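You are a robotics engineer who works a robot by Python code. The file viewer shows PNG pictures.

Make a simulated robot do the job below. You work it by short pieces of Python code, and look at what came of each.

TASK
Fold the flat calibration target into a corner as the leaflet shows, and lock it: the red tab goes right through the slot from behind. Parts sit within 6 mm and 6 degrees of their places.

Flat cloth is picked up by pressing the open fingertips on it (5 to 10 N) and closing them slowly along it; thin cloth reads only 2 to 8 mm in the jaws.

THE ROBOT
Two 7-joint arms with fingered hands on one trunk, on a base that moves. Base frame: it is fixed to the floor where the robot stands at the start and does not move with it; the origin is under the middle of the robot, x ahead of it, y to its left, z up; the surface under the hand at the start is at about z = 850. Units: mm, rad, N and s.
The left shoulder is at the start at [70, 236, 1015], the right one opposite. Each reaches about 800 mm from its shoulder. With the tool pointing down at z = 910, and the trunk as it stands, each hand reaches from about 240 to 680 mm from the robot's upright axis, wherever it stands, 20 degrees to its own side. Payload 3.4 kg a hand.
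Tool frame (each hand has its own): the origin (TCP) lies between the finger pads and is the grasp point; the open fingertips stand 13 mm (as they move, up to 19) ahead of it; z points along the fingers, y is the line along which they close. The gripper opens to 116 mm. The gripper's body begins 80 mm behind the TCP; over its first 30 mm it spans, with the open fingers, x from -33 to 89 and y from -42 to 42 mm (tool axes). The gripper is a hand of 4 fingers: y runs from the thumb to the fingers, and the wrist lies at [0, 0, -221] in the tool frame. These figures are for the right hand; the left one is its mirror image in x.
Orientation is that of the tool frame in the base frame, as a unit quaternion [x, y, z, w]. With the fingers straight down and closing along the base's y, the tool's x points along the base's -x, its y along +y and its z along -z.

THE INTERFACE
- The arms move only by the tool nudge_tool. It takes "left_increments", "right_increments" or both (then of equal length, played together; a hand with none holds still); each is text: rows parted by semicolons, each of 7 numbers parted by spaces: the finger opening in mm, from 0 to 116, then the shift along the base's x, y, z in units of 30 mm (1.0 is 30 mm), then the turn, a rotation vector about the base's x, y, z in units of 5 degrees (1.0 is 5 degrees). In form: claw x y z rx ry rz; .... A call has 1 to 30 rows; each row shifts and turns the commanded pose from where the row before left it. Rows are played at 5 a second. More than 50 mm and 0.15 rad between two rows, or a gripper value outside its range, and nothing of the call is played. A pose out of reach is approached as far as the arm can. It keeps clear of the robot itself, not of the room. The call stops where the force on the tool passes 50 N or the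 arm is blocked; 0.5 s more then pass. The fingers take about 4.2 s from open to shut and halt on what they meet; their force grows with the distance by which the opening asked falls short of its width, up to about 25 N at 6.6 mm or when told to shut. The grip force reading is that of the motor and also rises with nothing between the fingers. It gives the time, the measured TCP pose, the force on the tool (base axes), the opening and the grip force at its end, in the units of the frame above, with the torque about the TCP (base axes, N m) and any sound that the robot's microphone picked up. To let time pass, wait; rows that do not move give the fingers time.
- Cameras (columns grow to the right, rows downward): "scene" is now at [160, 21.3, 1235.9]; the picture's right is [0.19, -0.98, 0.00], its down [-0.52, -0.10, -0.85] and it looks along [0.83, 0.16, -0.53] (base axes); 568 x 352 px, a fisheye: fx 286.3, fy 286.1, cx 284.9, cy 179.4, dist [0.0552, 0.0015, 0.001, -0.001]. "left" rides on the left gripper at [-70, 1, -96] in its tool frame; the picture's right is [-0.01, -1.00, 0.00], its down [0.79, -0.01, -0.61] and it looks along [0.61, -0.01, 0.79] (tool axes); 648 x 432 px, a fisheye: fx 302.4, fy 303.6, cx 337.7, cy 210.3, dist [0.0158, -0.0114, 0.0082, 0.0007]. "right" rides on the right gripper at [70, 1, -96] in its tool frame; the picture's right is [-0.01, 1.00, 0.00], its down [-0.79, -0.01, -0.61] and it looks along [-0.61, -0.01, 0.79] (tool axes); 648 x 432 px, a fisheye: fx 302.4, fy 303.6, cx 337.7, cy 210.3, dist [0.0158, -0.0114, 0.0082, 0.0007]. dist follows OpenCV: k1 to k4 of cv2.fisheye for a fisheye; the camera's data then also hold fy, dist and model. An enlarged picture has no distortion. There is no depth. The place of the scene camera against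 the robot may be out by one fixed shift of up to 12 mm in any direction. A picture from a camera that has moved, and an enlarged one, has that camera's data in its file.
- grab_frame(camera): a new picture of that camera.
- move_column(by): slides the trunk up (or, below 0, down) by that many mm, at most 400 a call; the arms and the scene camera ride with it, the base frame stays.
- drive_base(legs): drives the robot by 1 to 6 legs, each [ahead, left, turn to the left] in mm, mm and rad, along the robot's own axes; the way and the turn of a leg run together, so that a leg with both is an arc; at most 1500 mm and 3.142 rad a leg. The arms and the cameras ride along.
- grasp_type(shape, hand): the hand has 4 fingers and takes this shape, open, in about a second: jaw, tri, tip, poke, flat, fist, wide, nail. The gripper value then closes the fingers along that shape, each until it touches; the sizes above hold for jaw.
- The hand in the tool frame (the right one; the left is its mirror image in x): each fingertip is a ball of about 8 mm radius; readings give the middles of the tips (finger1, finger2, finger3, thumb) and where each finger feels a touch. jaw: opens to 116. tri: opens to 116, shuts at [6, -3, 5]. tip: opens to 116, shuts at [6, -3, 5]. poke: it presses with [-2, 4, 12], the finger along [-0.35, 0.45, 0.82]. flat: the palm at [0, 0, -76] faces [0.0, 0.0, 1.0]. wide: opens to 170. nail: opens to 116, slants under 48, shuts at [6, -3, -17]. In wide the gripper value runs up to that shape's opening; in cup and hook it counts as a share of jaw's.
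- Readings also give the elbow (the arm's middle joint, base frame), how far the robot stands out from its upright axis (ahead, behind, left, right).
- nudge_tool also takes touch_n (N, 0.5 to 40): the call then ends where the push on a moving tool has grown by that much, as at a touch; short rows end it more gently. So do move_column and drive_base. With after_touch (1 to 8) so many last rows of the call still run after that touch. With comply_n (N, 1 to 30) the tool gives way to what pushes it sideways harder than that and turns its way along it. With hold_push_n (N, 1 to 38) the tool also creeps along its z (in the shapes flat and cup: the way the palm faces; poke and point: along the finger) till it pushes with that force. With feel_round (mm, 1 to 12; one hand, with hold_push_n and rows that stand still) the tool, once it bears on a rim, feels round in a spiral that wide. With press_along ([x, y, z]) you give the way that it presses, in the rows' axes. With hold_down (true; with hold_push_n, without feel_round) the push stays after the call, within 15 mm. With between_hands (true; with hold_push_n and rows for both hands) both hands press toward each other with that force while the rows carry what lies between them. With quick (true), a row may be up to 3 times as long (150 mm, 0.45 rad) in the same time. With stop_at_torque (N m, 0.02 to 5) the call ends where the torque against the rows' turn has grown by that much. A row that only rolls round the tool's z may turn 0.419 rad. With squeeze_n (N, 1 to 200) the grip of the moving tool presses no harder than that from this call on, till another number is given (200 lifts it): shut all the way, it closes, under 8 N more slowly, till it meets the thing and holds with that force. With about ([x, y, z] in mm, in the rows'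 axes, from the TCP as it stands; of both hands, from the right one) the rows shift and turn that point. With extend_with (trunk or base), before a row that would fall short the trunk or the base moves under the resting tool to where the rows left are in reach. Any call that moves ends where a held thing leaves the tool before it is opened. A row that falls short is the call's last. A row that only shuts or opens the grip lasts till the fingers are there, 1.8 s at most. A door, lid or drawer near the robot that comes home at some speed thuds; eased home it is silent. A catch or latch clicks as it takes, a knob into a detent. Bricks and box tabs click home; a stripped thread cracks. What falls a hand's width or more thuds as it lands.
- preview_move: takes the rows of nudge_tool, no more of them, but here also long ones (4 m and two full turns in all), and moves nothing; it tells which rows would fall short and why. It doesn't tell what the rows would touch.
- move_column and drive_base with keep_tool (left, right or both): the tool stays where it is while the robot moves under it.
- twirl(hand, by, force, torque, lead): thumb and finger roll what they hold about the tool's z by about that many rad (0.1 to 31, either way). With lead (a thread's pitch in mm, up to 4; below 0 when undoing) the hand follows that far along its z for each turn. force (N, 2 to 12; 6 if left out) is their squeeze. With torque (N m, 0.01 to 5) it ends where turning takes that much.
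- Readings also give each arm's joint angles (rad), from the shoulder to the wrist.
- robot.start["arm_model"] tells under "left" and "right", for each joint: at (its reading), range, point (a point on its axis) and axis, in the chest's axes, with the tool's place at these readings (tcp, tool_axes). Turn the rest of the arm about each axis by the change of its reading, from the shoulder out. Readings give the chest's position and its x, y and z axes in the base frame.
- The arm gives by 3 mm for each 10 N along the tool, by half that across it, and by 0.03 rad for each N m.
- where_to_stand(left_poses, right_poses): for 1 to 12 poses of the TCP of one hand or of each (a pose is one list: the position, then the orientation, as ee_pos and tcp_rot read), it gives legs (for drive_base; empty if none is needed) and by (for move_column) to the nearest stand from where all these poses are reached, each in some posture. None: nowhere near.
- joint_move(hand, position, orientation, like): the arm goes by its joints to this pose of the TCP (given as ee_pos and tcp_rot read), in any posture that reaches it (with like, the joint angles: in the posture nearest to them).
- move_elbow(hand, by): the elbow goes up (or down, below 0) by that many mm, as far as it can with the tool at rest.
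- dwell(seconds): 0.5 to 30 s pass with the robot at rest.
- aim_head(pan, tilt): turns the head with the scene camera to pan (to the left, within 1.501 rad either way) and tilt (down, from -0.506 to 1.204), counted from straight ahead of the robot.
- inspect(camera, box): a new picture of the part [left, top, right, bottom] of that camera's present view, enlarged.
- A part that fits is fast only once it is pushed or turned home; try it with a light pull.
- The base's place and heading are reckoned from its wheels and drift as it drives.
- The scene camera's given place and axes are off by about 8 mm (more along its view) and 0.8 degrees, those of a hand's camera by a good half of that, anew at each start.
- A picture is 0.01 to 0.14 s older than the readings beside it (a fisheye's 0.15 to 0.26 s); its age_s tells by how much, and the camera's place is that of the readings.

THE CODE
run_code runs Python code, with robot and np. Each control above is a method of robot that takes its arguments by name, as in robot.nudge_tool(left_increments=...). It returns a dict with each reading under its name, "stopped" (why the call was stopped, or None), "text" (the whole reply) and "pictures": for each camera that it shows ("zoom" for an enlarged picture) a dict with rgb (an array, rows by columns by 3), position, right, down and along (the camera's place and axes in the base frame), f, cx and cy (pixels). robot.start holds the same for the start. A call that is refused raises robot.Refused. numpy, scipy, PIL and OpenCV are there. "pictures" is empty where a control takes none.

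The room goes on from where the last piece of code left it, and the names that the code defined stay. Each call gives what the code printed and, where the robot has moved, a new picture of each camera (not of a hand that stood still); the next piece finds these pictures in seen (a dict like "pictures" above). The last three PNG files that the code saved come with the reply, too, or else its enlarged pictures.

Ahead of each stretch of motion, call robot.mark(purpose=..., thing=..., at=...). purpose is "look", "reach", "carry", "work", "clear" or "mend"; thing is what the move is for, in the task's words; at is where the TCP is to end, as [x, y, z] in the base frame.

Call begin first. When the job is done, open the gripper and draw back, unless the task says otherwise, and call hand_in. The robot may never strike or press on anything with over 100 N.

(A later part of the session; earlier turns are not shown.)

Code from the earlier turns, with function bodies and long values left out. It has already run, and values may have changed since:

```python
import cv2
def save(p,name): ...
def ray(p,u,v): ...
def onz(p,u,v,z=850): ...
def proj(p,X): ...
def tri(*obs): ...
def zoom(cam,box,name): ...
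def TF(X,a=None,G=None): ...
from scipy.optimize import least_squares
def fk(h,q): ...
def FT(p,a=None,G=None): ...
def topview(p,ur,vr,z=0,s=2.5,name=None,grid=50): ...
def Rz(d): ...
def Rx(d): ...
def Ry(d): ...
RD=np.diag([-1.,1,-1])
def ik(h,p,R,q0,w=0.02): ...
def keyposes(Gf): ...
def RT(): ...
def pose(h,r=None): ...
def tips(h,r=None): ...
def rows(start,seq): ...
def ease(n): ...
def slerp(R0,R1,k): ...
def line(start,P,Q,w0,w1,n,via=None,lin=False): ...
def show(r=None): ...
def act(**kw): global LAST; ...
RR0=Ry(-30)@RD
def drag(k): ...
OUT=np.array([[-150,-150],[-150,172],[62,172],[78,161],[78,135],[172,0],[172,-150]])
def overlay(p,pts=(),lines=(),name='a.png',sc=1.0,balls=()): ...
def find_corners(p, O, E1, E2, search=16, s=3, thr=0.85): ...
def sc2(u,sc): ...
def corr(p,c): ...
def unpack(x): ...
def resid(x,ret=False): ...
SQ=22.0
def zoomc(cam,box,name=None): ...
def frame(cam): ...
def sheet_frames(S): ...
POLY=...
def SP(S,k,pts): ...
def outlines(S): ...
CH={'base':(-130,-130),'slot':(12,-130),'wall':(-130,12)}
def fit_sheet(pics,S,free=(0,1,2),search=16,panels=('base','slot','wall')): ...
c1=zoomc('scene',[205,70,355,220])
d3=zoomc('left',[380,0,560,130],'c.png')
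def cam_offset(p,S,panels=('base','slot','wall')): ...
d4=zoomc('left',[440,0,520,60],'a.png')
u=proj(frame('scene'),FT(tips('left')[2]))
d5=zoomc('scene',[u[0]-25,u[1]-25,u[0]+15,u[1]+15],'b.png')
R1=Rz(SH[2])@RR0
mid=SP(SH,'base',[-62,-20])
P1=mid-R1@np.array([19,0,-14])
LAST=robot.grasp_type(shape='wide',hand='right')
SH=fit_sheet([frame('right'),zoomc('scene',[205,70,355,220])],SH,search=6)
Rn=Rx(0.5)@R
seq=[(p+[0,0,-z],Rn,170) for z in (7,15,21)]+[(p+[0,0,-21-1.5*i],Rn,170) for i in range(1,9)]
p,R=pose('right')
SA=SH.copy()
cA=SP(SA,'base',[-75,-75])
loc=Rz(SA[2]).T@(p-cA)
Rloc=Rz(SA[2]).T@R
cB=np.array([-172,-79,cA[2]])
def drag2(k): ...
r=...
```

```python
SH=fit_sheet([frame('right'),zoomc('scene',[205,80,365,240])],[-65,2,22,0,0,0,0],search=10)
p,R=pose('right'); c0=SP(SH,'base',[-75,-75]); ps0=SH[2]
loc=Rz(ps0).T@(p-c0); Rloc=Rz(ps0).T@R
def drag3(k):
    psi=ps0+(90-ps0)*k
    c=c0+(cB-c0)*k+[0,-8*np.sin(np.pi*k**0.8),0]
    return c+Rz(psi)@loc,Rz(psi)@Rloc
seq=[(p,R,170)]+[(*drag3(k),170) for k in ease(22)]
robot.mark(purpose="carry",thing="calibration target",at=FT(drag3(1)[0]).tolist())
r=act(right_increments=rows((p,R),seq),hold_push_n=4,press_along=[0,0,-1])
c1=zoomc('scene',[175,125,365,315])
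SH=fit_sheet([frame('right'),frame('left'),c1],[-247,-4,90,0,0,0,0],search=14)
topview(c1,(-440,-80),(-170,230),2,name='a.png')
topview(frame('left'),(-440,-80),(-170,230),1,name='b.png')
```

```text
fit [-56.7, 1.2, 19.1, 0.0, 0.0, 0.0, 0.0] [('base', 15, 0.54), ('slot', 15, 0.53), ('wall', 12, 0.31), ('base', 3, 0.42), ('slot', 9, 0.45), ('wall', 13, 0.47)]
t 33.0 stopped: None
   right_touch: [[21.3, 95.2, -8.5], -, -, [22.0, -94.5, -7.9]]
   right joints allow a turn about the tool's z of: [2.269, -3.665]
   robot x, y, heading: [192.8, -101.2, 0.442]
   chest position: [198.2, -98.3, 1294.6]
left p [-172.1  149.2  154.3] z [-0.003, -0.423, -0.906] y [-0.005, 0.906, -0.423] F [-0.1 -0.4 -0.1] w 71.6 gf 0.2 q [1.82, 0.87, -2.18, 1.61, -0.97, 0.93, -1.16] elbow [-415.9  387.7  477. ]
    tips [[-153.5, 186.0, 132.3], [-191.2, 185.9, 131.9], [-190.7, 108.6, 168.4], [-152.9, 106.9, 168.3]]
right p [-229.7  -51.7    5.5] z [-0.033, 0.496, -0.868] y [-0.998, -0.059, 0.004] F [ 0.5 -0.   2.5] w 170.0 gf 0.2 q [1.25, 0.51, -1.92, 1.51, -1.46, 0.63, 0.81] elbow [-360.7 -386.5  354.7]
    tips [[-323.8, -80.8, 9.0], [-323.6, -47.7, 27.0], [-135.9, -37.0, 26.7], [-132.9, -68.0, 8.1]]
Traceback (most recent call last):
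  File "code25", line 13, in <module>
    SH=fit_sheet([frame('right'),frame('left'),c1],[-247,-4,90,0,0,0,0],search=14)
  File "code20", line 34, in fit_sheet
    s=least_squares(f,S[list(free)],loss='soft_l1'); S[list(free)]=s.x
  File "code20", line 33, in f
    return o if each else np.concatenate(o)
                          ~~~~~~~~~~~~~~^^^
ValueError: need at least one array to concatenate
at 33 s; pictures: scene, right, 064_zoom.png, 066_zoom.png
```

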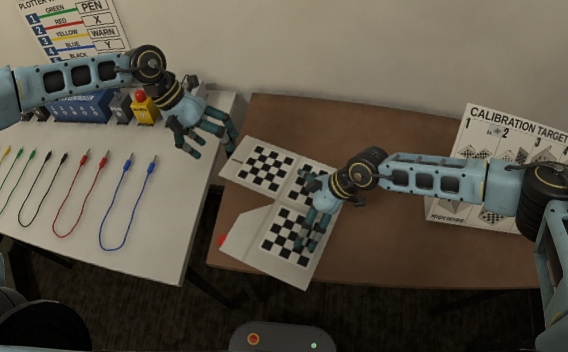

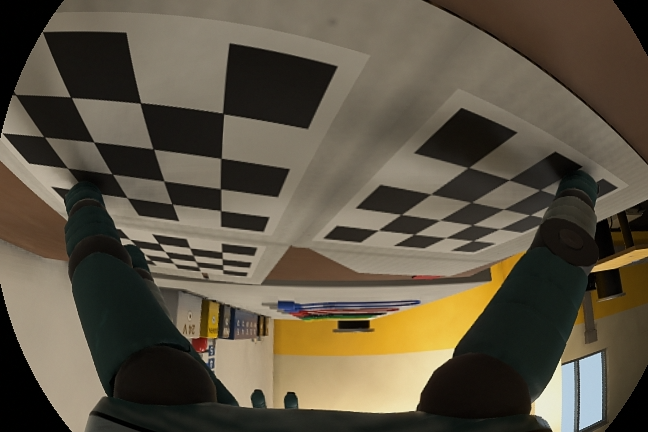

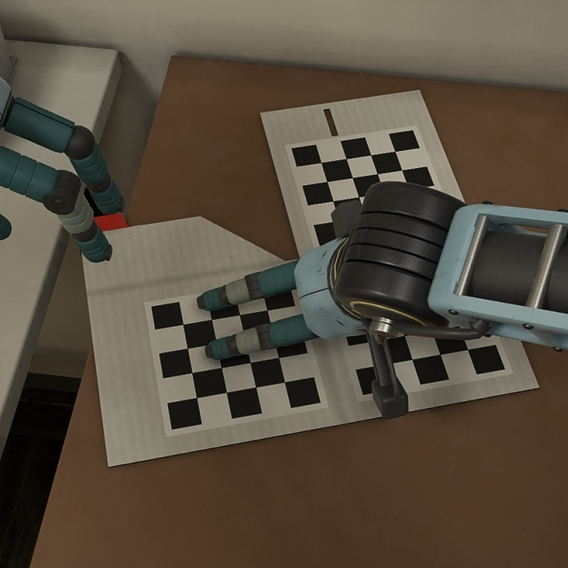

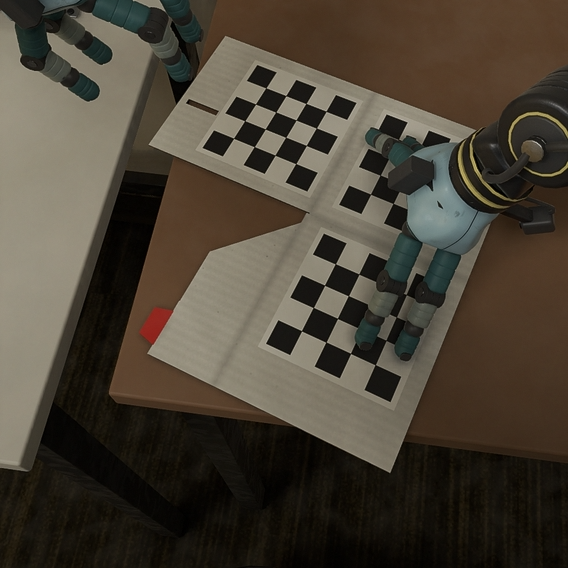

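```python
g=TF(onz(c1,309,213,852)); h=TF(onz(c1,149,145,852)); print(g,h,np.degrees(np.arctan2(h[1]-g[1],h[0]-g[0])))
fl=frame('left')
SH=fit_sheet([frame('right'),fl,c1],[g[0],g[1],np.degrees(np.arctan2(h[1]-g[1],h[0]-g[0])),0,0,0,0],search=8)
topview(c1,(-440,0),(-170,230),0,s=2.2,name='a.png')
topview(fl,(-440,0),(-170,230),0,s=2.2,name='b.png')
for k in POLY: print(k,SP(SH,k,POLY[k])[:,:2].round(0).tolist())
```

```text
[-207.6   13.5    2. ] [-155.6  173.5    2. ] 72.0001686743434
fit [-209.3, 13.9, 72.1, 0.0, 0.0, 0.0, 0.0] [('base', 14, 0.77), ('slot', 11, 0.49), ('wall', 15, 0.2), ('base', 8, 0.36), ('slot', 11, 0.33), ('wall', 14, 0.21), ('base', 3, 0.67), ('slot', 16, 0.63), ('wall', 12, 0.8)]
base [[-113.0, -175.0], [-255.0, -129.0], [-209.0, 14.0], [-67.0, -32.0]]
slot [[-209.0, 14.0], [-156.0, 178.0], [-14.0, 132.0], [-67.0, -32.0]]
wall [[-255.0, -129.0], [-419.0, -76.0], [-372.0, 69.0], [-209.0, 16.0]]
flap [[-220.0, 20.0], [-372.0, 69.0], [-354.0, 126.0], [-259.0, 95.0]]
tab [[-316.0, 114.0], [-346.0, 123.0], [-338.0, 137.0], [-314.0, 130.0]]
at 33 s; pictures: a.png, b.png
```

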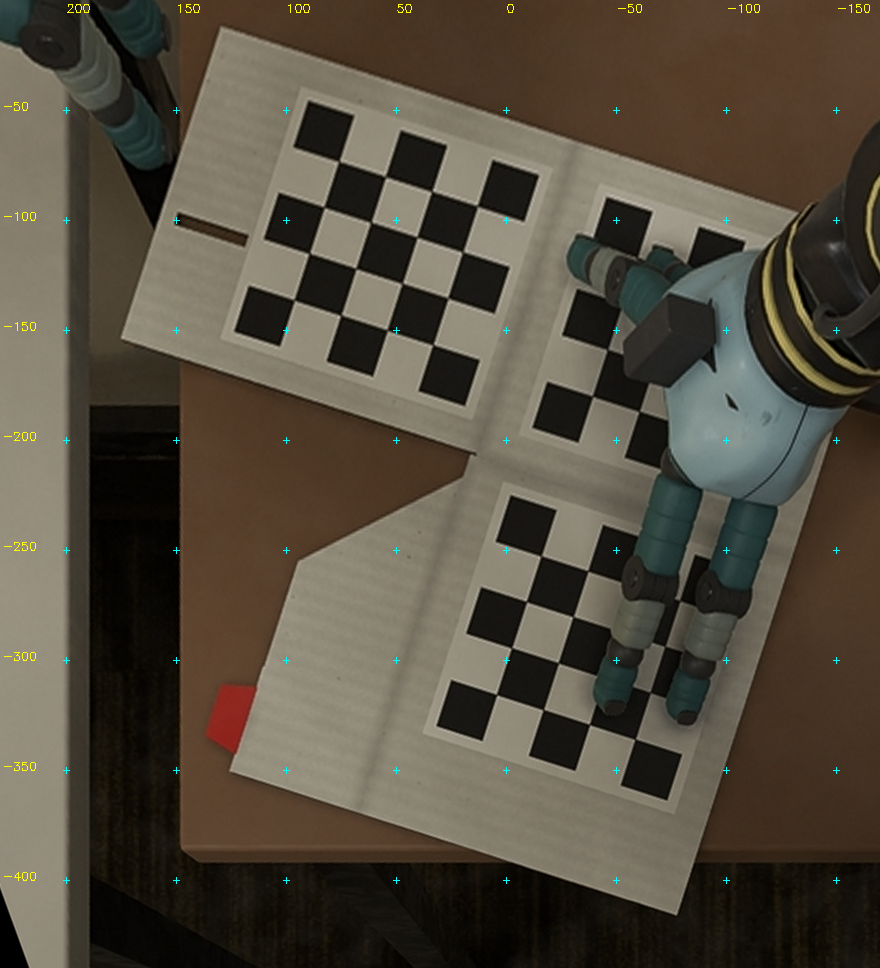

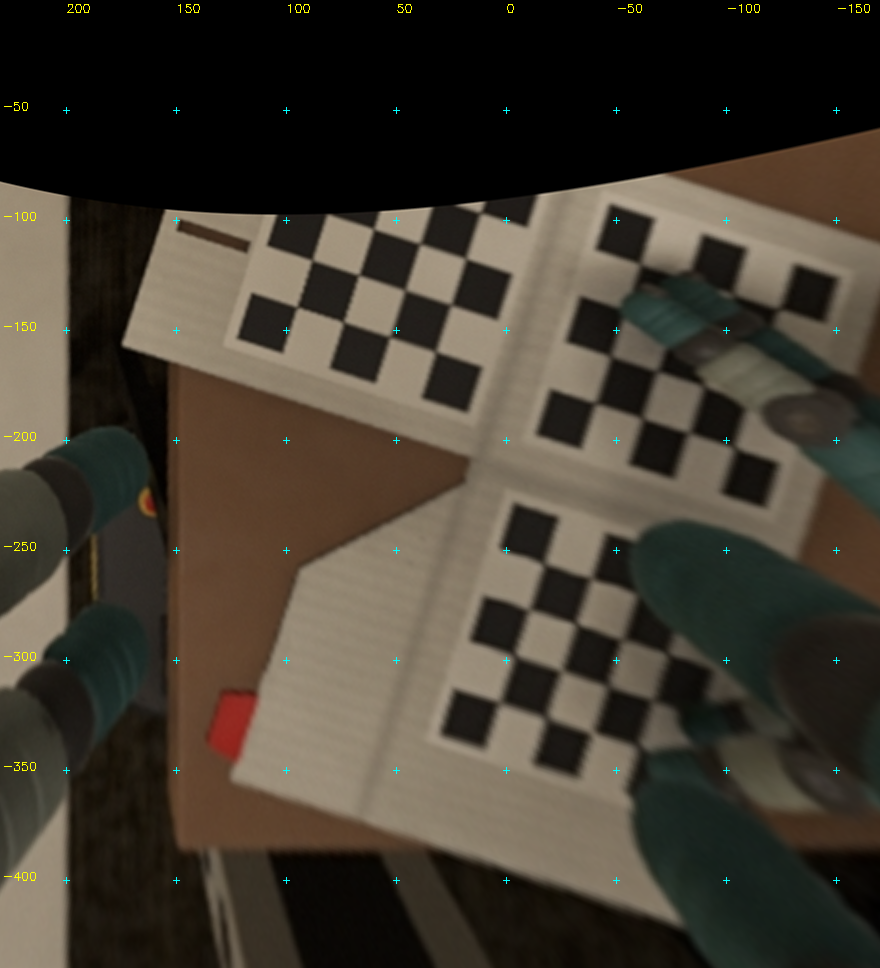

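```python
RH=Rz(SH[2])@Ry(-35)@RD
mid=SP(SH,'base',[-108,-78]); mid[2]=19
PH=mid-RH@np.array([19,0,5])
p,R=pose('right'); n=10
seqR=[]
for i,k in enumerate(ease(n)):
    kk=np.clip((k-0.05)/0.95,0,1)
    x=p+(PH-p)*kk; x[2]=p[2]+(PH[2]-p[2])*min(1,(i+1)/3.5)
    seqR.append((x,slerp(R,RH,kk),170 if i<1 else max(100,170-70*i/8)))
RL1=Rx(-24)@RD; WL=84
sg=np.radians(37)
tipL=np.array([-120,182.5+14*np.tan(sg),14])
PL=tipL-RL1@np.array([19,WL/2+8,5])
seqL=line(pose('left'),PL,RL1,WL,WL,n)
print(p,PH,PL)
print(robot.preview_move(right_increments=rows((p,R),seqR),left_increments=rows(pose('left'),seqL))['text'])
robot.mark(purpose="reach",thing="base panel and slot panel of the calibration target",at=FT(PH).tolist())
r=act(right_increments=rows((p,R),seqR),left_increments=rows(pose('left'),seqL))
print(r['right_fingertips'])
```

```text
[-229.7  -51.7    5.5] [-164.4 -100.7   34. ] [-101.   149.4   38.9]
every row is in reach
left fingertips at the last pose, as now bent (base frame): [[632.0, 358.0, 866.0], [598.0, 342.0, 866.0], [630.0, 271.0, 901.0], [665.0, 286.0, 901.0]]
right fingertips at the last pose, as now bent (base frame): [[584.0, 27.0, 883.0], [582.0, 58.0, 905.0], [768.0, 80.0, 906.0], [773.0, 50.0, 885.0]]
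t 35.9 stopped: None
   left joints allow a turn about the tool's z of: [1.571, -4.712]
   right joints allow a turn about the tool's z of: [2.967, -4.014]
   robot x, y, heading: [192.8, -101.2, 0.442]
   chest position: [197.7, -100.3, 1294.2]
left p [-100.9  150.6   39.8] z [-0.001, -0.412, -0.911] y [-0.0, 0.911, -0.412] F [-0.5 -0.1  0.3] w 85.4 gf 0.1 q [1.4, 0.52, -2.04, 0.92, -0.85, 0.95, -1.49] elbow [-364.7  305.4  389.1]
    tips [[-81.7, 194.3, 14.3], [-119.3, 194.5, 14.5], [-120.3, 102.6, 55.8], [-81.7, 103.0, 56.3]]
right p [-164.7 -100.8   33.4] z [0.179, 0.551, -0.815] y [-0.952, 0.305, -0.003] F [-0.1 -0.   0.4] w 100.3 gf 0.1 q [1.28, 0.67, -1.89, 1.54, -1.49, 0.49, 1.06] elbow [-374.1 -426.8  368.3]
    tips [[-222.4, -95.3, 18.1], [-214.8, -65.4, 39.9], [-105.3, -100.6, 40.8], [-113.4, -130.4, 18.6]]
[[18.9, 56.7, 5.2], [-18.8, 58.5, 5.2], [-19.1, -56.5, 4.7], [18.9, -57.9, 4.9]]
at 36 s; pictures: scene, right, left
```

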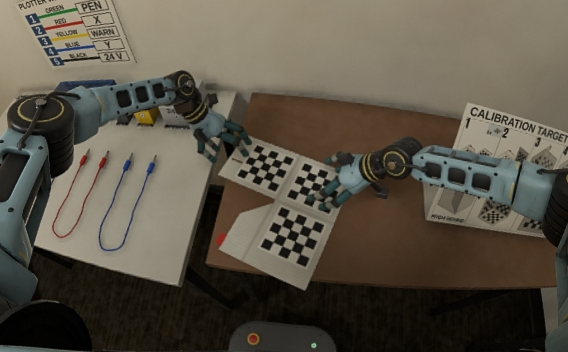

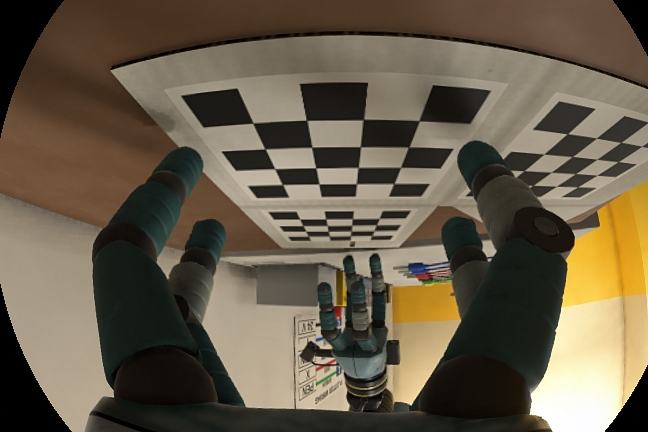

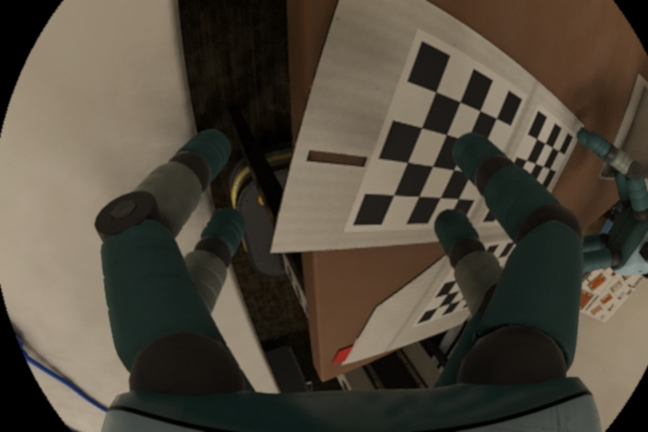

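```python
fl=frame('left'); fr=frame('right'); c1=zoomc('scene',[185,100,275,190])
SH=fit_sheet([fr,fl,c1],SH,search=6)
e1=zoomc('right',[290,235,420,415])
e2=zoomc('left',[85,90,345,350])
edges=[[[-200,199,0],[-40,199,0]],[[-200,149,0],[-40,149,0]]]
overlay(e2,lines=outlines(SH)+edges,balls=tips('left'),name='a.png',sc=1.5)
overlay(c1,lines=outlines(SH)+edges,balls=tips('left'),name='b.png',sc=1.5)
overlay(e1,balls=tips('left'),name='c.png',sc=1.5)
```

```text
fit [-207.2, 13.5, 72.2, 0.0, 0.0, 0.0, 0.0] [('base', 16, 0.66), ('slot', 16, 0.78), ('wall', 12, 0.8), ('base', 8, 1.0), ('slot', 12, 0.44), ('wall', 2, 0.59), ('slot', 12, 0.16)]
at 36 s; pictures: a.png, b.png, c.png
```

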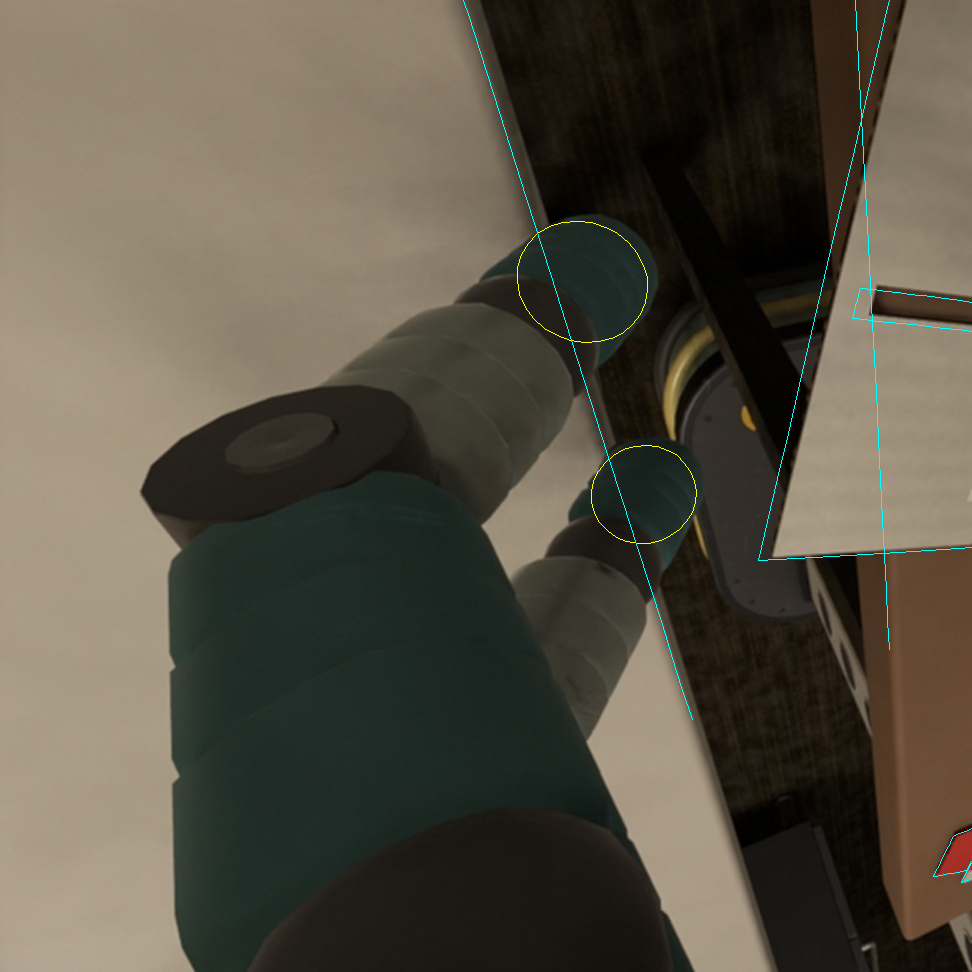

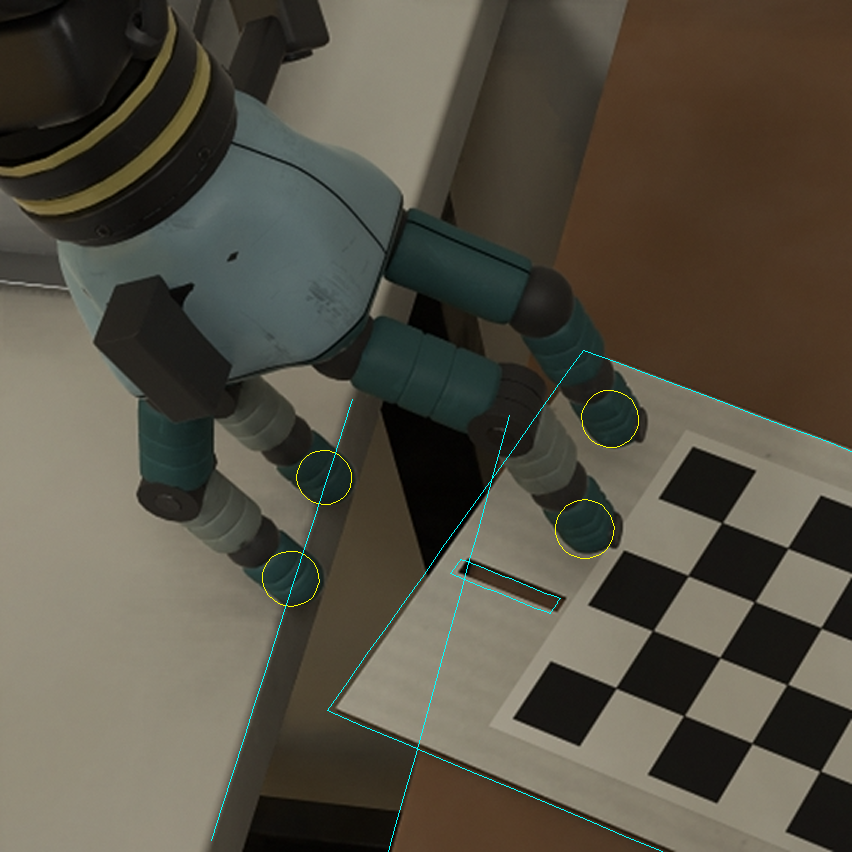

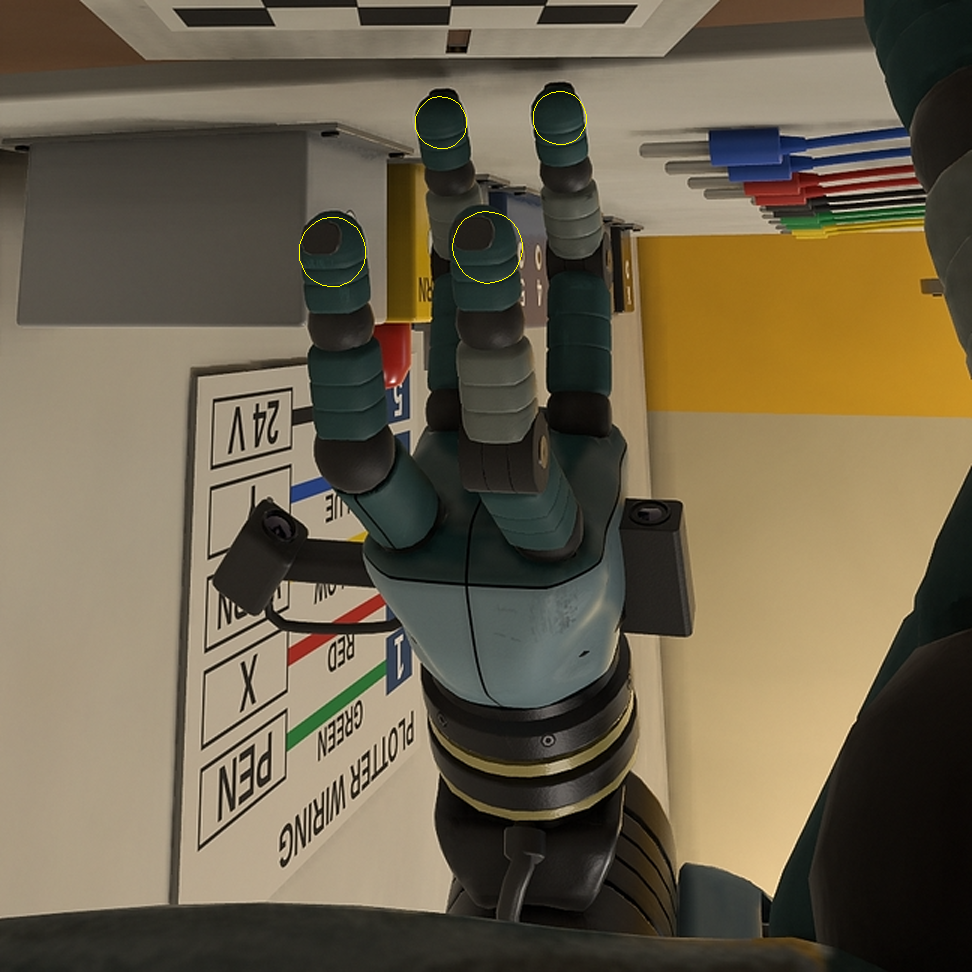

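```python
def onplane(p,u,v,X0,nrm):
    o,d=ray(p,u,v); o=TF(o); d=RT().T@d; return o+d*((np.array(X0)-o)@nrm)/(d@nrm)
kn=onplane(c1,*sc2((172,490),1.5),[-120,0,0],[1,0,0]); tp=onplane(c1,*sc2((290,580),1.5),[-120,0,0],[1,0,0]); print(kn,tp,np.degrees(np.arctan2(*(kn-tp)[1:])))
POLY['slot']=[[0,0],[170,0],[170,-150],[0,-150]]
p,R=pose('right')
robot.mark(purpose="work",thing="base panel of the calibration target",at=FT(p-[0,0,11]).tolist())
r=act(right_increments=rows((p,R),[(p-[0,0,z],R,100) for z in (3,6,8,8,8,8,8)]),hold_push_n=7,press_along=[0,0,-1],hold_down=True)
p,R=pose('left'); T=tips('left')[1]
goal=np.array([-119,180.5-17*np.tan(sg),-17])
robot.mark(purpose="reach",thing="slot panel of the calibration target",at=FT(p+goal-T).tolist())
seq=line((p,R),p+goal-T,R,WL,WL,7,via=p+(goal-T)/2+[0,-2,0])
r=act(left_increments=rows((p,R),seq),touch_n=3)
```

```text
[-120.   219.9   52.8] [-120.   194.4   14.6] 33.59893969025325
t 37.5 stopped: None
   left_mean force: [-0.02, 0.19, -0.09]
   right_mean force: [1.26, -0.1, 10.47]
   right_still pressing with: 7
   right_touch: [[23.7, 63.6, 10.3], -, -, [23.1, -65.4, 11.4]]
   right joints allow a turn about the tool's z of: [2.967, -4.014]
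   robot x, y, heading: [192.8, -101.2, 0.442]
   chest position: [197.6, -99.7, 1294.8]
left p [-101.4  150.8   40. ] z [-0.001, -0.412, -0.911] y [-0.0, 0.911, -0.412] F [-0.4  0.2 -0.3] w 85.4 gf 0.0 q [1.4, 0.52, -2.04, 0.92, -0.85, 0.95, -1.49] elbow [-364.7  305.4  389.1]
    tips [[-82.2, 194.5, 14.5], [-119.8, 194.6, 14.7], [-120.8, 102.7, 56.0], [-82.2, 103.2, 56.5]]
right p [-163.8  -99.8   24.7] z [0.177, 0.549, -0.817] y [-0.951, 0.308, 0.001] F [ 1.  -0.   8.2] w 100.3 gf 0.0 q [1.25, 0.65, -1.88, 1.5, -1.48, 0.48, 1.03] elbow [-376.7 -425.1  359.1]
    tips [[-222.7, -93.9, 10.1], [-213.8, -64.3, 31.4], [-103.3, -100.2, 31.8], [-111.8, -129.3, 10.5]]
t 40.5 stopped: None
   right_still pressing with: 7
   right_touch: [[22.8, 64.0, 11.2], -, -, [23.1, -64.6, 12.0]]
   left joints allow a turn about the tool's z of: [1.571, -4.712]
   robot x, y, heading: [192.7, -101.3, 0.442]
   chest position: [197.7, -99.7, 1294.8]
left p [-100.4  122.4    7.1] z [-0.001, -0.412, -0.911] y [-0.0, 0.911, -0.412] F [0.5 0.4 0. ] w 85.4 gf 0.0 q [1.31, 0.4, -2.01, 0.78, -0.84, 0.92, -1.51] elbow [-359.2  275.5  363.9]
    tips [[-81.2, 166.1, -18.4], [-118.8, 166.3, -18.2], [-119.8, 74.4, 23.1], [-81.2, 74.8, 23.6]]
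right p [-164.   -99.8   24.8] z [0.181, 0.55, -0.815] y [-0.951, 0.31, -0.001] F [-0.3 -0.1  6.7] w 101.0 gf 0.0 q [1.25, 0.65, -1.89, 1.51, -1.49, 0.48, 1.04] elbow [-376.7 -425.1  359.1]
    tips [[-223.1, -94.0, 10.6], [-214.0, -64.2, 31.4], [-103.6, -100.4, 32.1], [-112.0, -129.4, 10.7]]
at 40 s; pictures: scene, right, left
```

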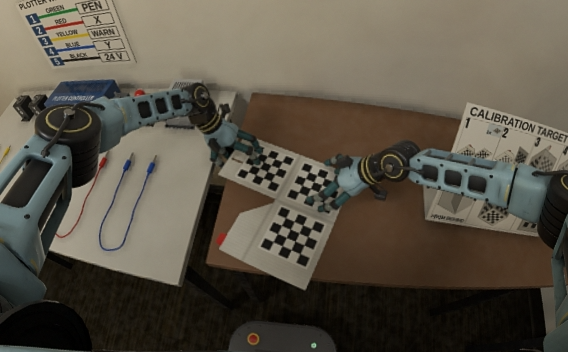

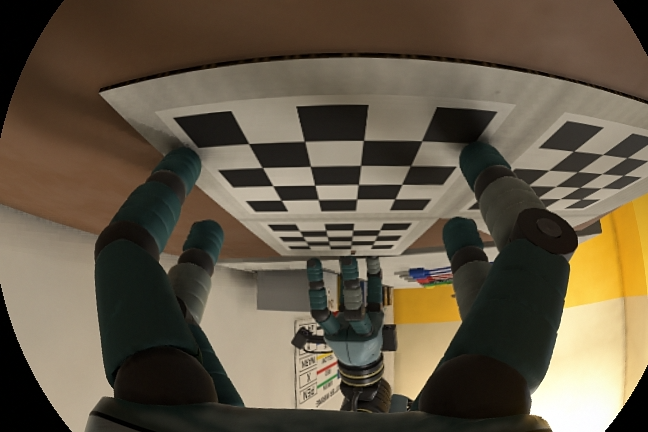

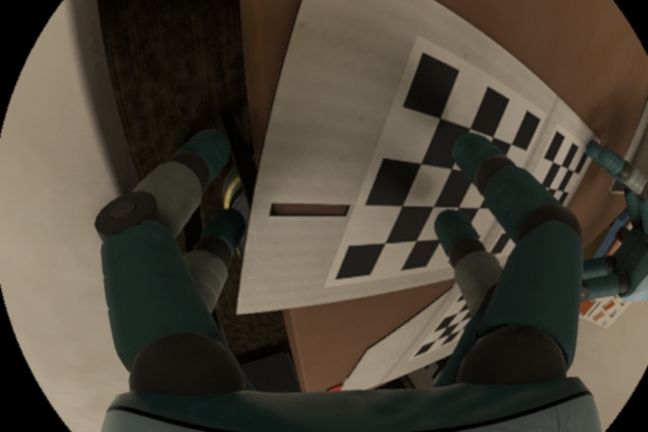

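```python
def toS(X,S=None):
    S=SH if S is None else S
    return (np.array(X)-[S[0],S[1],0])@Rz(S[2])
def frS(X,S=None):
    S=SH if S is None else S
    return np.array(X,float)@Rz(S[2]).T+[S[0],S[1],0]
def slotpose(phi):
    rad=np.interp(phi,[-6,-4,2,10,30],[173.5,166,163,159,153])
    t=np.interp(phi,[-6,-4,2,45],[-37,-28,-26,-36])
    yaw=np.interp(phi,[3,45],[0,SH[2]-90]); tilt=np.interp(phi,[30,100],[24,10]); w=np.interp(phi,[35,90],[84,36])
    R=Rz(yaw)@Rx(-tilt)@RD
    tip=frS([rad*np.cos(np.radians(phi)),t,rad*np.sin(np.radians(phi))])
    return tip-R@np.array([19,w/2+8,5]),R,w
robot.mark(purpose="work",thing="slot wall of the calibration target",at=FT(slotpose(100)[0]).tolist())
seq=[slotpose(a) for a in (-5,-4,-2.5,0,3,6.5,10.5,15,19.5,24,28,31)]
r=act(left_increments=rows(pose('left'),seq))
fr=frame('right'); fl=frame('left')
```

```text
t 43.4 stopped: None
   left_touch: [-, [18.4, 42.1, -18.4], -, -]
   right_still pressing with: 7
   right_touch: [[22.5, 65.2, 11.0], -, -, [24.2, -64.4, 10.9]]
   left joints allow a turn about the tool's z of: [1.571, -4.538]
   robot x, y, heading: [192.8, -101.3, 0.442]
   chest position: [197.9, -99.9, 1295.2]
left p [-125.7   83.4  102. ] z [-0.077, -0.393, -0.916] y [0.19, 0.896, -0.4] F [0.1 0.4 1. ] w 85.2 gf 0.0 q [1.58, 0.5, -2.07, 1.16, -0.9, 1.0, -1.41] elbow [-355.9  301.4  432.8]
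    tips [[-97.8, 122.5, 77.2], [-136.0, 127.0, 78.4], [-154.7, 40.2, 117.3], [-116.8, 32.7, 118.1]]
right p [-165.  -101.7   25. ] z [0.176, 0.549, -0.817] y [-0.953, 0.304, -0.0] F [ 0.8 -0.7  7.6] w 99.5 gf 0.1 q [1.25, 0.65, -1.88, 1.51, -1.48, 0.48, 1.03] elbow [-376.7 -425.1  359.1]
    tips [[-224.3, -96.3, 9.6], [-215.2, -66.4, 31.6], [-104.5, -102.0, 32.2], [-113.7, -131.7, 10.5]]
at 43 s; pictures: scene, left
```

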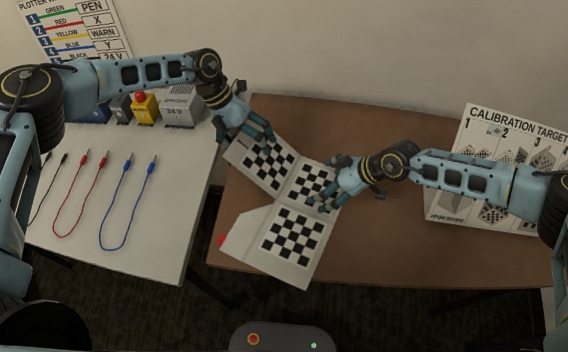

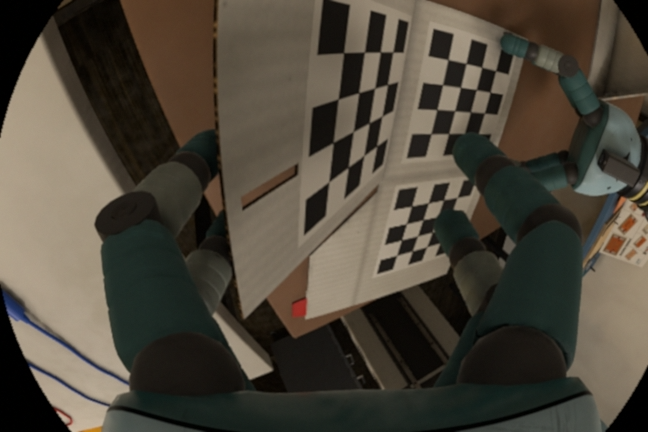

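```python
SH[3]=36
SH=fit_sheet([fr,fl],SH,free=(0,1,2,3),search=10)
seq=[slotpose(31+(100-31)*k) for k in ease(17)]
r=act(left_increments=rows(pose('left'),seq))
SH[3]=104
fr=frame('right'); fl=frame('left'); save(fl,'a.png'); save(fr,'b.png')
SH=fit_sheet([fr,fl],SH,free=(0,1,2,3),search=10)
```

```text
fit [-210.1, 12.5, 72.2, 36.0, 0.0, 0.0, 0.0] [('base', 16, 0.73), ('slot', 16, 0.66), ('wall', 12, 0.77), ('base', 14, 0.57), ('slot', 16, 0.5), ('wall', 11, 0.51)]
t 47.5 stopped: None
   left_touch: [-, [18.6, 18.8, 6.0], -, -]
   right_still pressing with: 7
   right_touch: [[22.8, 61.7, 11.8], -, -, [22.9, -62.2, 11.8]]
   left joints allow a turn about the tool's z of: [2.094, -4.189]
   robot x, y, heading: [192.8, -101.2, 0.442]
   chest position: [198.1, -100.9, 1293.6]
left p [-174.4  -53.1  160.5] z [-0.056, -0.166, -0.984] y [0.3, 0.938, -0.176] F [0.5 0.1 0.1] w 36.2 gf 0.0 q [1.82, 0.14, -2.13, 1.33, -1.01, 1.03, -0.94] elbow [-340.5  206.9  494. ]
    tips [[-148.6, -35.1, 150.9], [-184.7, -23.8, 152.1], [-200.9, -73.4, 159.9], [-163.9, -84.3, 161.0]]
right p [-164.6 -101.9   25.4] z [0.178, 0.551, -0.815] y [-0.951, 0.31, 0.001] F [ 0.5 -0.2  6.9] w 98.2 gf 0.6 q [1.25, 0.65, -1.88, 1.51, -1.48, 0.49, 1.03] elbow [-376.7 -425.1  359.1]
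    tips [[-221.6, -96.6, 9.9], [-213.2, -66.2, 32.2], [-104.8, -102.2, 32.3], [-114.2, -130.7, 10.5]]
fit [-210.7, 12.0, 72.5, 106.7, 0.0, 0.0, 0.0] [('base', 16, 0.76), ('slot', 16, 0.73), ('wall', 12, 0.6), ('base', 12, 1.02), ('wall', 12, 0.94)]
at 47 s; pictures: scene, left, a.png, b.png
```

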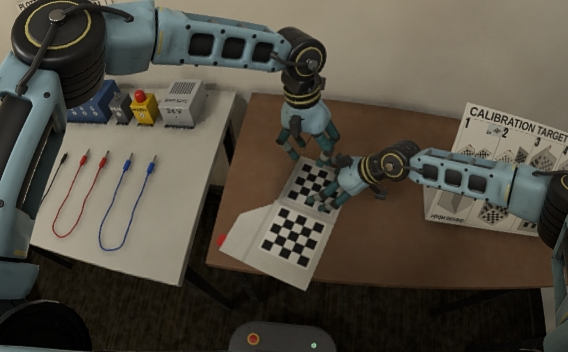

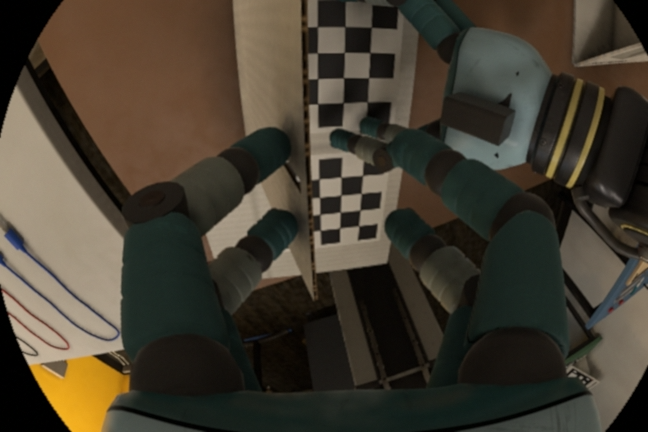

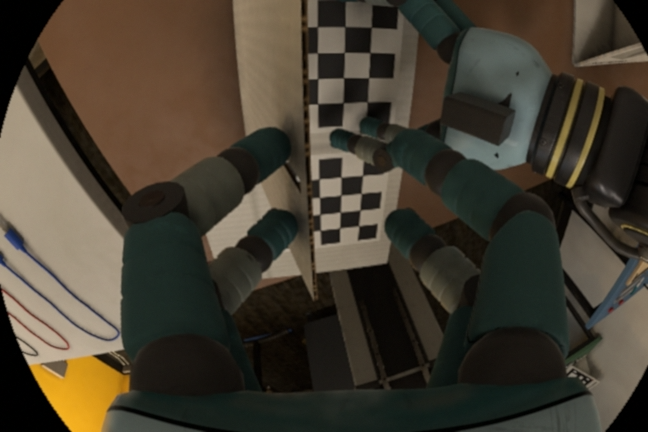

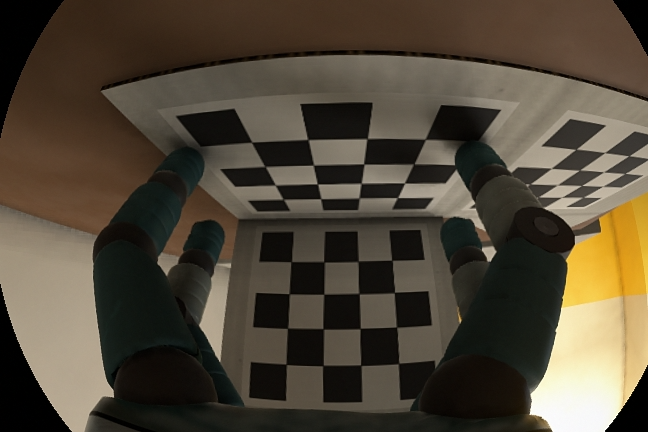

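```python
def rel_angles(p,S,search=8):
    # pose of each panel from this one picture, camera pose free
    q=cam_offset(p,S,panels=('base',)); out={}
    obs={}
    for k in CH:
        R,t=sheet_frames(S)[k]
        if (TF(p['position'])-t)@R[:,2]<15: continue
        cs=find_corners(q,SP(S,k,list(CH[k])+[1.2]),R[:,0],R[:,1],search=search)
        if len(cs)<5: continue
        X=np.array([SP(S,k,[CH[k][0]+i*SQ,CH[k][1]+j*SQ,1.2]) for i,j,u in cs]); uv=np.array([u for i,j,u in cs])
        g=np.array([S[0],S[1],1.2])
        f=lambda x:(proj(q,FT((X-g)@cv2.Rodrigues(np.radians(x[3:]))[0].T+g+x[:3]))-uv).ravel()
        s=least_squares(f,np.zeros(6),loss='soft_l1')
        print(k,len(cs),'shift',s.x[:3]@Rz(S[2]),'rot',s.x[3:]@Rz(S[2]),round(float(np.abs(s.fun).mean()),2))
rel_angles(fr,SH)
p,R=pose('left'); es=Rz(SH[2])[:,0]; et=Rz(SH[2])[:,1]
r=act(left_increments=rows((p,R),line((p,R),p+55*es+[0,0,1],R,36,36,6)))
fr=frame('right'); fl=frame('left')
SH[3]=90
SH=fit_sheet([fr,fl],SH,free=(0,1,2,3),search=10)
rel_angles(fr,SH)
print(toS(tips('left')))
```

```text
cam offset [ 1.3 -1.8  0.7] [-0.11, 0.25, 0.07] 16 0.19
base 16 shift [ 0.1 -0.  -0. ] rot [-0.  0. -0.] 0.19
slot 16 shift [-1.2  0.   0. ] rot [-0.2  2.5  1. ] 0.17
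wall 12 shift [ 0.3  0.4 -0. ] rot [-0.  -0.1  0. ] 0.14
t 49.2 stopped: None
   right_still pressing with: 7
   right_touch: [[22.7, 62.3, 12.1], -, -, [23.2, -62.9, 11.8]]
   left joints allow a turn about the tool's z of: [1.92, -4.189]
   robot x, y, heading: [192.8, -101.2, 0.442]
   chest position: [198.1, -100.7, 1293.6]
left p [-158.1   -1.5  160.3] z [-0.056, -0.166, -0.984] y [0.3, 0.938, -0.176] F [0.5 1.1 0.5] w 36.3 gf 0.1 q [1.82, 0.27, -2.14, 1.36, -1.03, 1.05, -1.04] elbow [-341.7  243.7  496.8]
    tips [[-132.3, 16.5, 150.7], [-168.4, 27.7, 151.9], [-184.6, -21.8, 159.7], [-147.6, -32.7, 160.8]]
right p [-164.6 -101.9   25.4] z [0.178, 0.551, -0.815] y [-0.951, 0.31, 0.001] F [-0.   0.2  6.7] w 98.3 gf 0.2 q [1.25, 0.65, -1.88, 1.51, -1.48, 0.49, 1.03] elbow [-376.7 -425.1  359.1]
    tips [[-221.6, -96.6, 9.9], [-213.2, -66.2, 32.2], [-104.8, -102.2, 32.3], [-114.2, -130.7, 10.5]]
fit [-210.6, 14.6, 72.8, 83.0, 0.0, 0.0, 0.0] [('base', 16, 1.21), ('slot', 16, 0.49), ('wall', 12, 0.98), ('base', 16, 0.63), ('wall', 12, 1.55)]
cam offset [2.8 0.7 0.7] [-0.07, 0.6, -0.03] 16 0.19
base 16 shift [ 0. -0. -0.] rot [-0.  0. -0.] 0.2
slot 16 shift [-0.7 -0.2  0.1] rot [ 0.1 -1.8  1.3] 0.15
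wall 12 shift [0.2 0.4 0.1] rot [-0.  -0.1 -0. ] 0.14
[[ 24.9 -74.2 150.7]
 [ 25.  -36.4 151.9]
 [-27.2 -35.5 159.7]
 [-26.7 -74.2 160.8]]
at 49 s; pictures: scene, left
```

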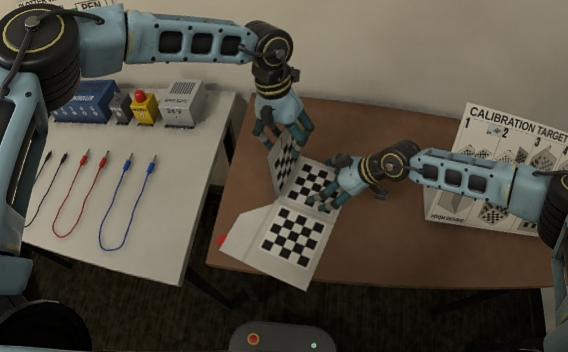

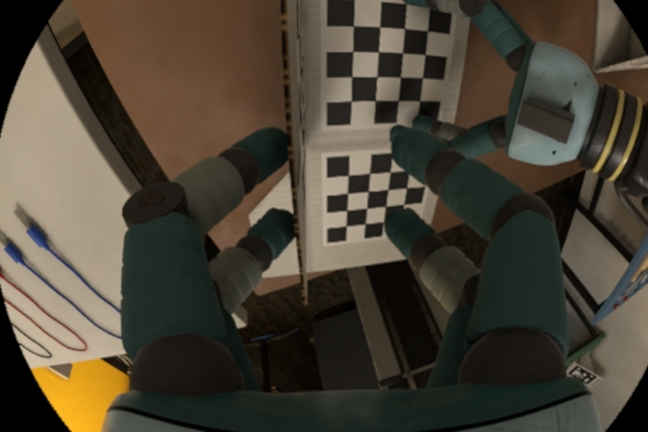

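```python
g1=zoomc('left',[230,110,360,270],'a.png')
g2=zoomc('scene',[245,110,315,180],'b.png')
```

```text
at 49 s; pictures: a.png, b.png
```

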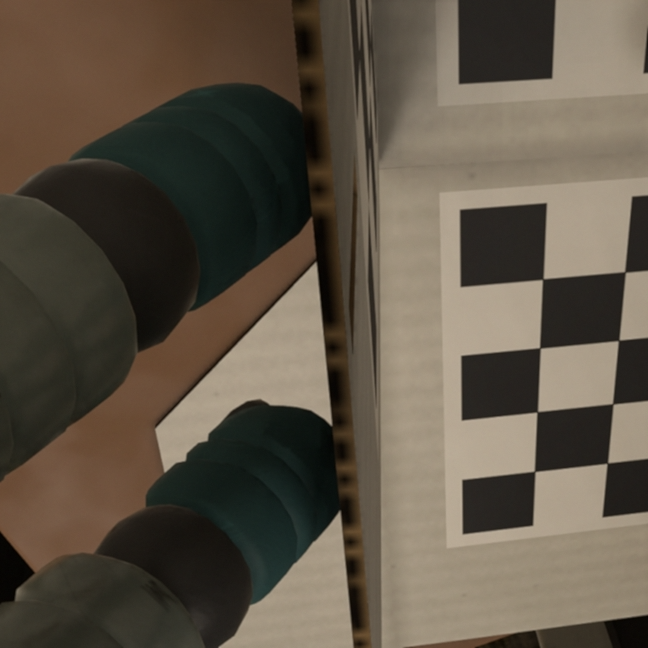

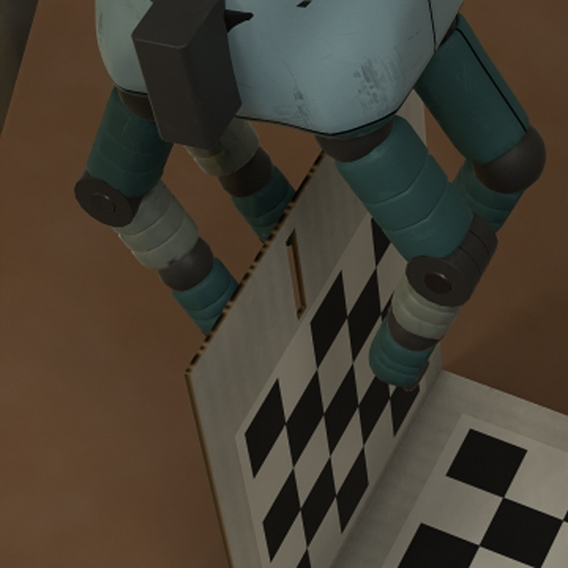

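```python
def slot2(phi,w,tilt=10,rad=153,t=-36):
    R=Rz(SH[2]-90)@Rx(-tilt)@RD
    tip=frS([rad*np.cos(np.radians(phi)),t,rad*np.sin(np.radians(phi))])
    return tip-R@np.array([19,w/2+8,5]),R,w
SH[:3]=[-210.3,12.8,72.3]
r=act(left_increments=rows(pose('left'),[slot2(80.5-19*k,36+18*k) for k in ease(6)]))
fr=frame('right'); fl=frame('left')
SH[3]=72
SH=fit_sheet([fr,fl],SH,free=(3,),search=12)
rel_angles(fr,SH); rel_angles(fl,SH)
print(toS(tips('left')))
```

```text
t 50.8 stopped: None
   right_still pressing with: 7
   right_touch: [[22.5, 62.2, 11.6], -, -, [23.7, -63.6, 12.3]]
   left joints allow a turn about the tool's z of: [1.92, -4.363]
   robot x, y, heading: [192.8, -101.2, 0.442]
   chest position: [198.0, -100.7, 1294.1]
left p [-144.7   33.4  148.1] z [-0.056, -0.167, -0.984] y [0.298, 0.938, -0.176] F [ 0.1  0.9 -0.2] w 54.4 gf 0.1 q [1.8, 0.32, -2.18, 1.33, -1.02, 1.04, -1.13] elbow [-340.5  255.4  490.1]
    tips [[-116.9, 59.1, 137.2], [-152.8, 71.2, 137.7], [-173.4, 6.1, 150.5], [-137.7, -5.6, 149.5]]
right p [-164.6 -101.9   25.4] z [0.176, 0.55, -0.816] y [-0.951, 0.308, 0.002] F [ 0.8 -0.9  6. ] w 98.3 gf 0.1 q [1.25, 0.65, -1.88, 1.5, -1.48, 0.49, 1.03] elbow [-376.7 -425.1  359.1]
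    tips [[-221.6, -96.8, 10.0], [-213.3, -66.3, 32.2], [-104.8, -102.1, 32.3], [-114.2, -130.6, 10.4]]
fit [-210.3, 12.8, 72.3, 64.8, 0.0, 0.0, 0.0] [('base', 16, 0.88), ('slot', 16, 0.93), ('wall', 12, 0.56), ('base', 16, 0.77), ('slot', 16, 0.24), ('wall', 9, 0.8)]
cam offset [ 1.2 -1.2  0.7] [-0.07, 0.08, 0.14] 16 0.2
base 16 shift [-0. -0. -0.] rot [-0.  0. -0.] 0.2
slot 16 shift [-0.8 -0.2  0.3] rot [ 0.2 -0.7  0.5] 0.14
wall 12 shift [0.2 0.4 0.1] rot [-0.  -0.1  0. ] 0.15
cam offset [-0.1  0.1  1.3] [0.07, 0.07, 0.15] 16 0.14
base 16 shift [ 0.  -0.   0.1] rot [ 0.1  0.  -0. ] 0.14
slot 16 shift [ 0.1 -0.1  0.1] rot [-0.1 -0.6 -0. ] 0.15
wall 9 shift [ 0.8 -1.2  2.4] rot [-0.2 -0.6 -0.2] 0.09
[[ 72.5 -74.9 137.2]
 [ 73.1 -37.  137.7]
 [  4.8 -37.2 150.5]
 [  4.6 -74.8 149.5]]
at 51 s; pictures: scene, left
```

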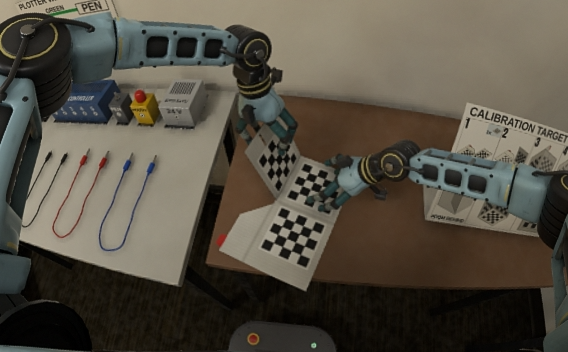

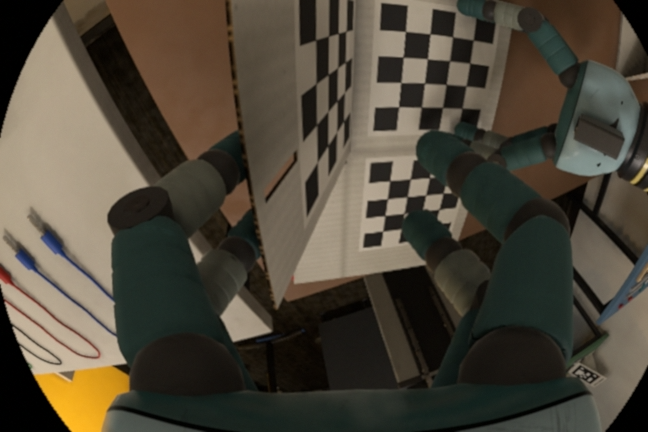

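```python
robot.mark(purpose="look",thing="slot wall of the calibration target",at=FT(slot2(42,54,14)[0]).tolist())
r=act(left_increments=rows(pose('left'),[slot2(61.5-20*k,54,10+5*k) for k in ease(6)]))
fr=frame('right'); fl=frame('left')
for a in (46,52,58,63):
    try:
        Z=SH.copy(); Z[3]=a; Z=fit_sheet([fr],Z,free=(3,),search=12,panels=('slot',))
    except Exception as e: print(a,e)
T=toS(tips('left')); print(T,np.degrees(np.arctan2(T[1,2],T[1,0])))
```

```text
t 52.5 stopped: None
   right_still pressing with: 7
   right_touch: [[23.6, 62.0, 11.9], -, -, [22.9, -62.9, 11.9]]
   left joints allow a turn about the tool's z of: [1.745, -4.538]
   robot x, y, heading: [192.8, -101.2, 0.442]
   chest position: [198.0, -100.5, 1294.1]
left p [-133.8   74.8  114. ] z [-0.082, -0.245, -0.966] y [0.294, 0.92, -0.258] F [-0.5 -0.2  0. ] w 54.4 gf 0.0 q [1.69, 0.42, -2.16, 1.24, -0.99, 1.02, -1.32] elbow [-343.9  282.3  457.2]
    tips [[-106.3, 99.4, 100.4], [-142.2, 111.7, 100.8], [-162.5, 47.8, 119.3], [-126.8, 36.0, 118.4]]
right p [-164.7 -101.9   25.4] z [0.176, 0.551, -0.816] y [-0.952, 0.307, 0.002] F [ 0.9 -0.3  6.7] w 98.3 gf 1.5 q [1.25, 0.65, -1.88, 1.5, -1.48, 0.49, 1.03] elbow [-376.7 -425.1  359.1]
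    tips [[-221.7, -96.8, 10.0], [-213.4, -66.3, 32.2], [-104.9, -102.0, 32.3], [-114.2, -130.5, 10.4]]
fit [-210.3, 12.8, 72.3, 47.7, 0.0, 0.0, 0.0] [('slot', 16, 0.75)]
fit [-210.3, 12.8, 72.3, 47.7, 0.0, 0.0, 0.0] [('slot', 16, 0.75)]
fit [-210.3, 12.8, 72.3, 47.7, 0.0, 0.0, 0.0] [('slot', 16, 0.75)]
fit [-210.3, 12.8, 72.3, 47.7, 0.0, 0.0, 0.0] [('slot', 16, 0.75)]
[[114.2 -72.7 100.4]
 [114.9 -34.8 100.8]
 [ 47.9 -34.9 119.3]
 [ 47.5 -72.5 118.4]] 41.261317253132425
at 52 s; pictures: scene, left
```

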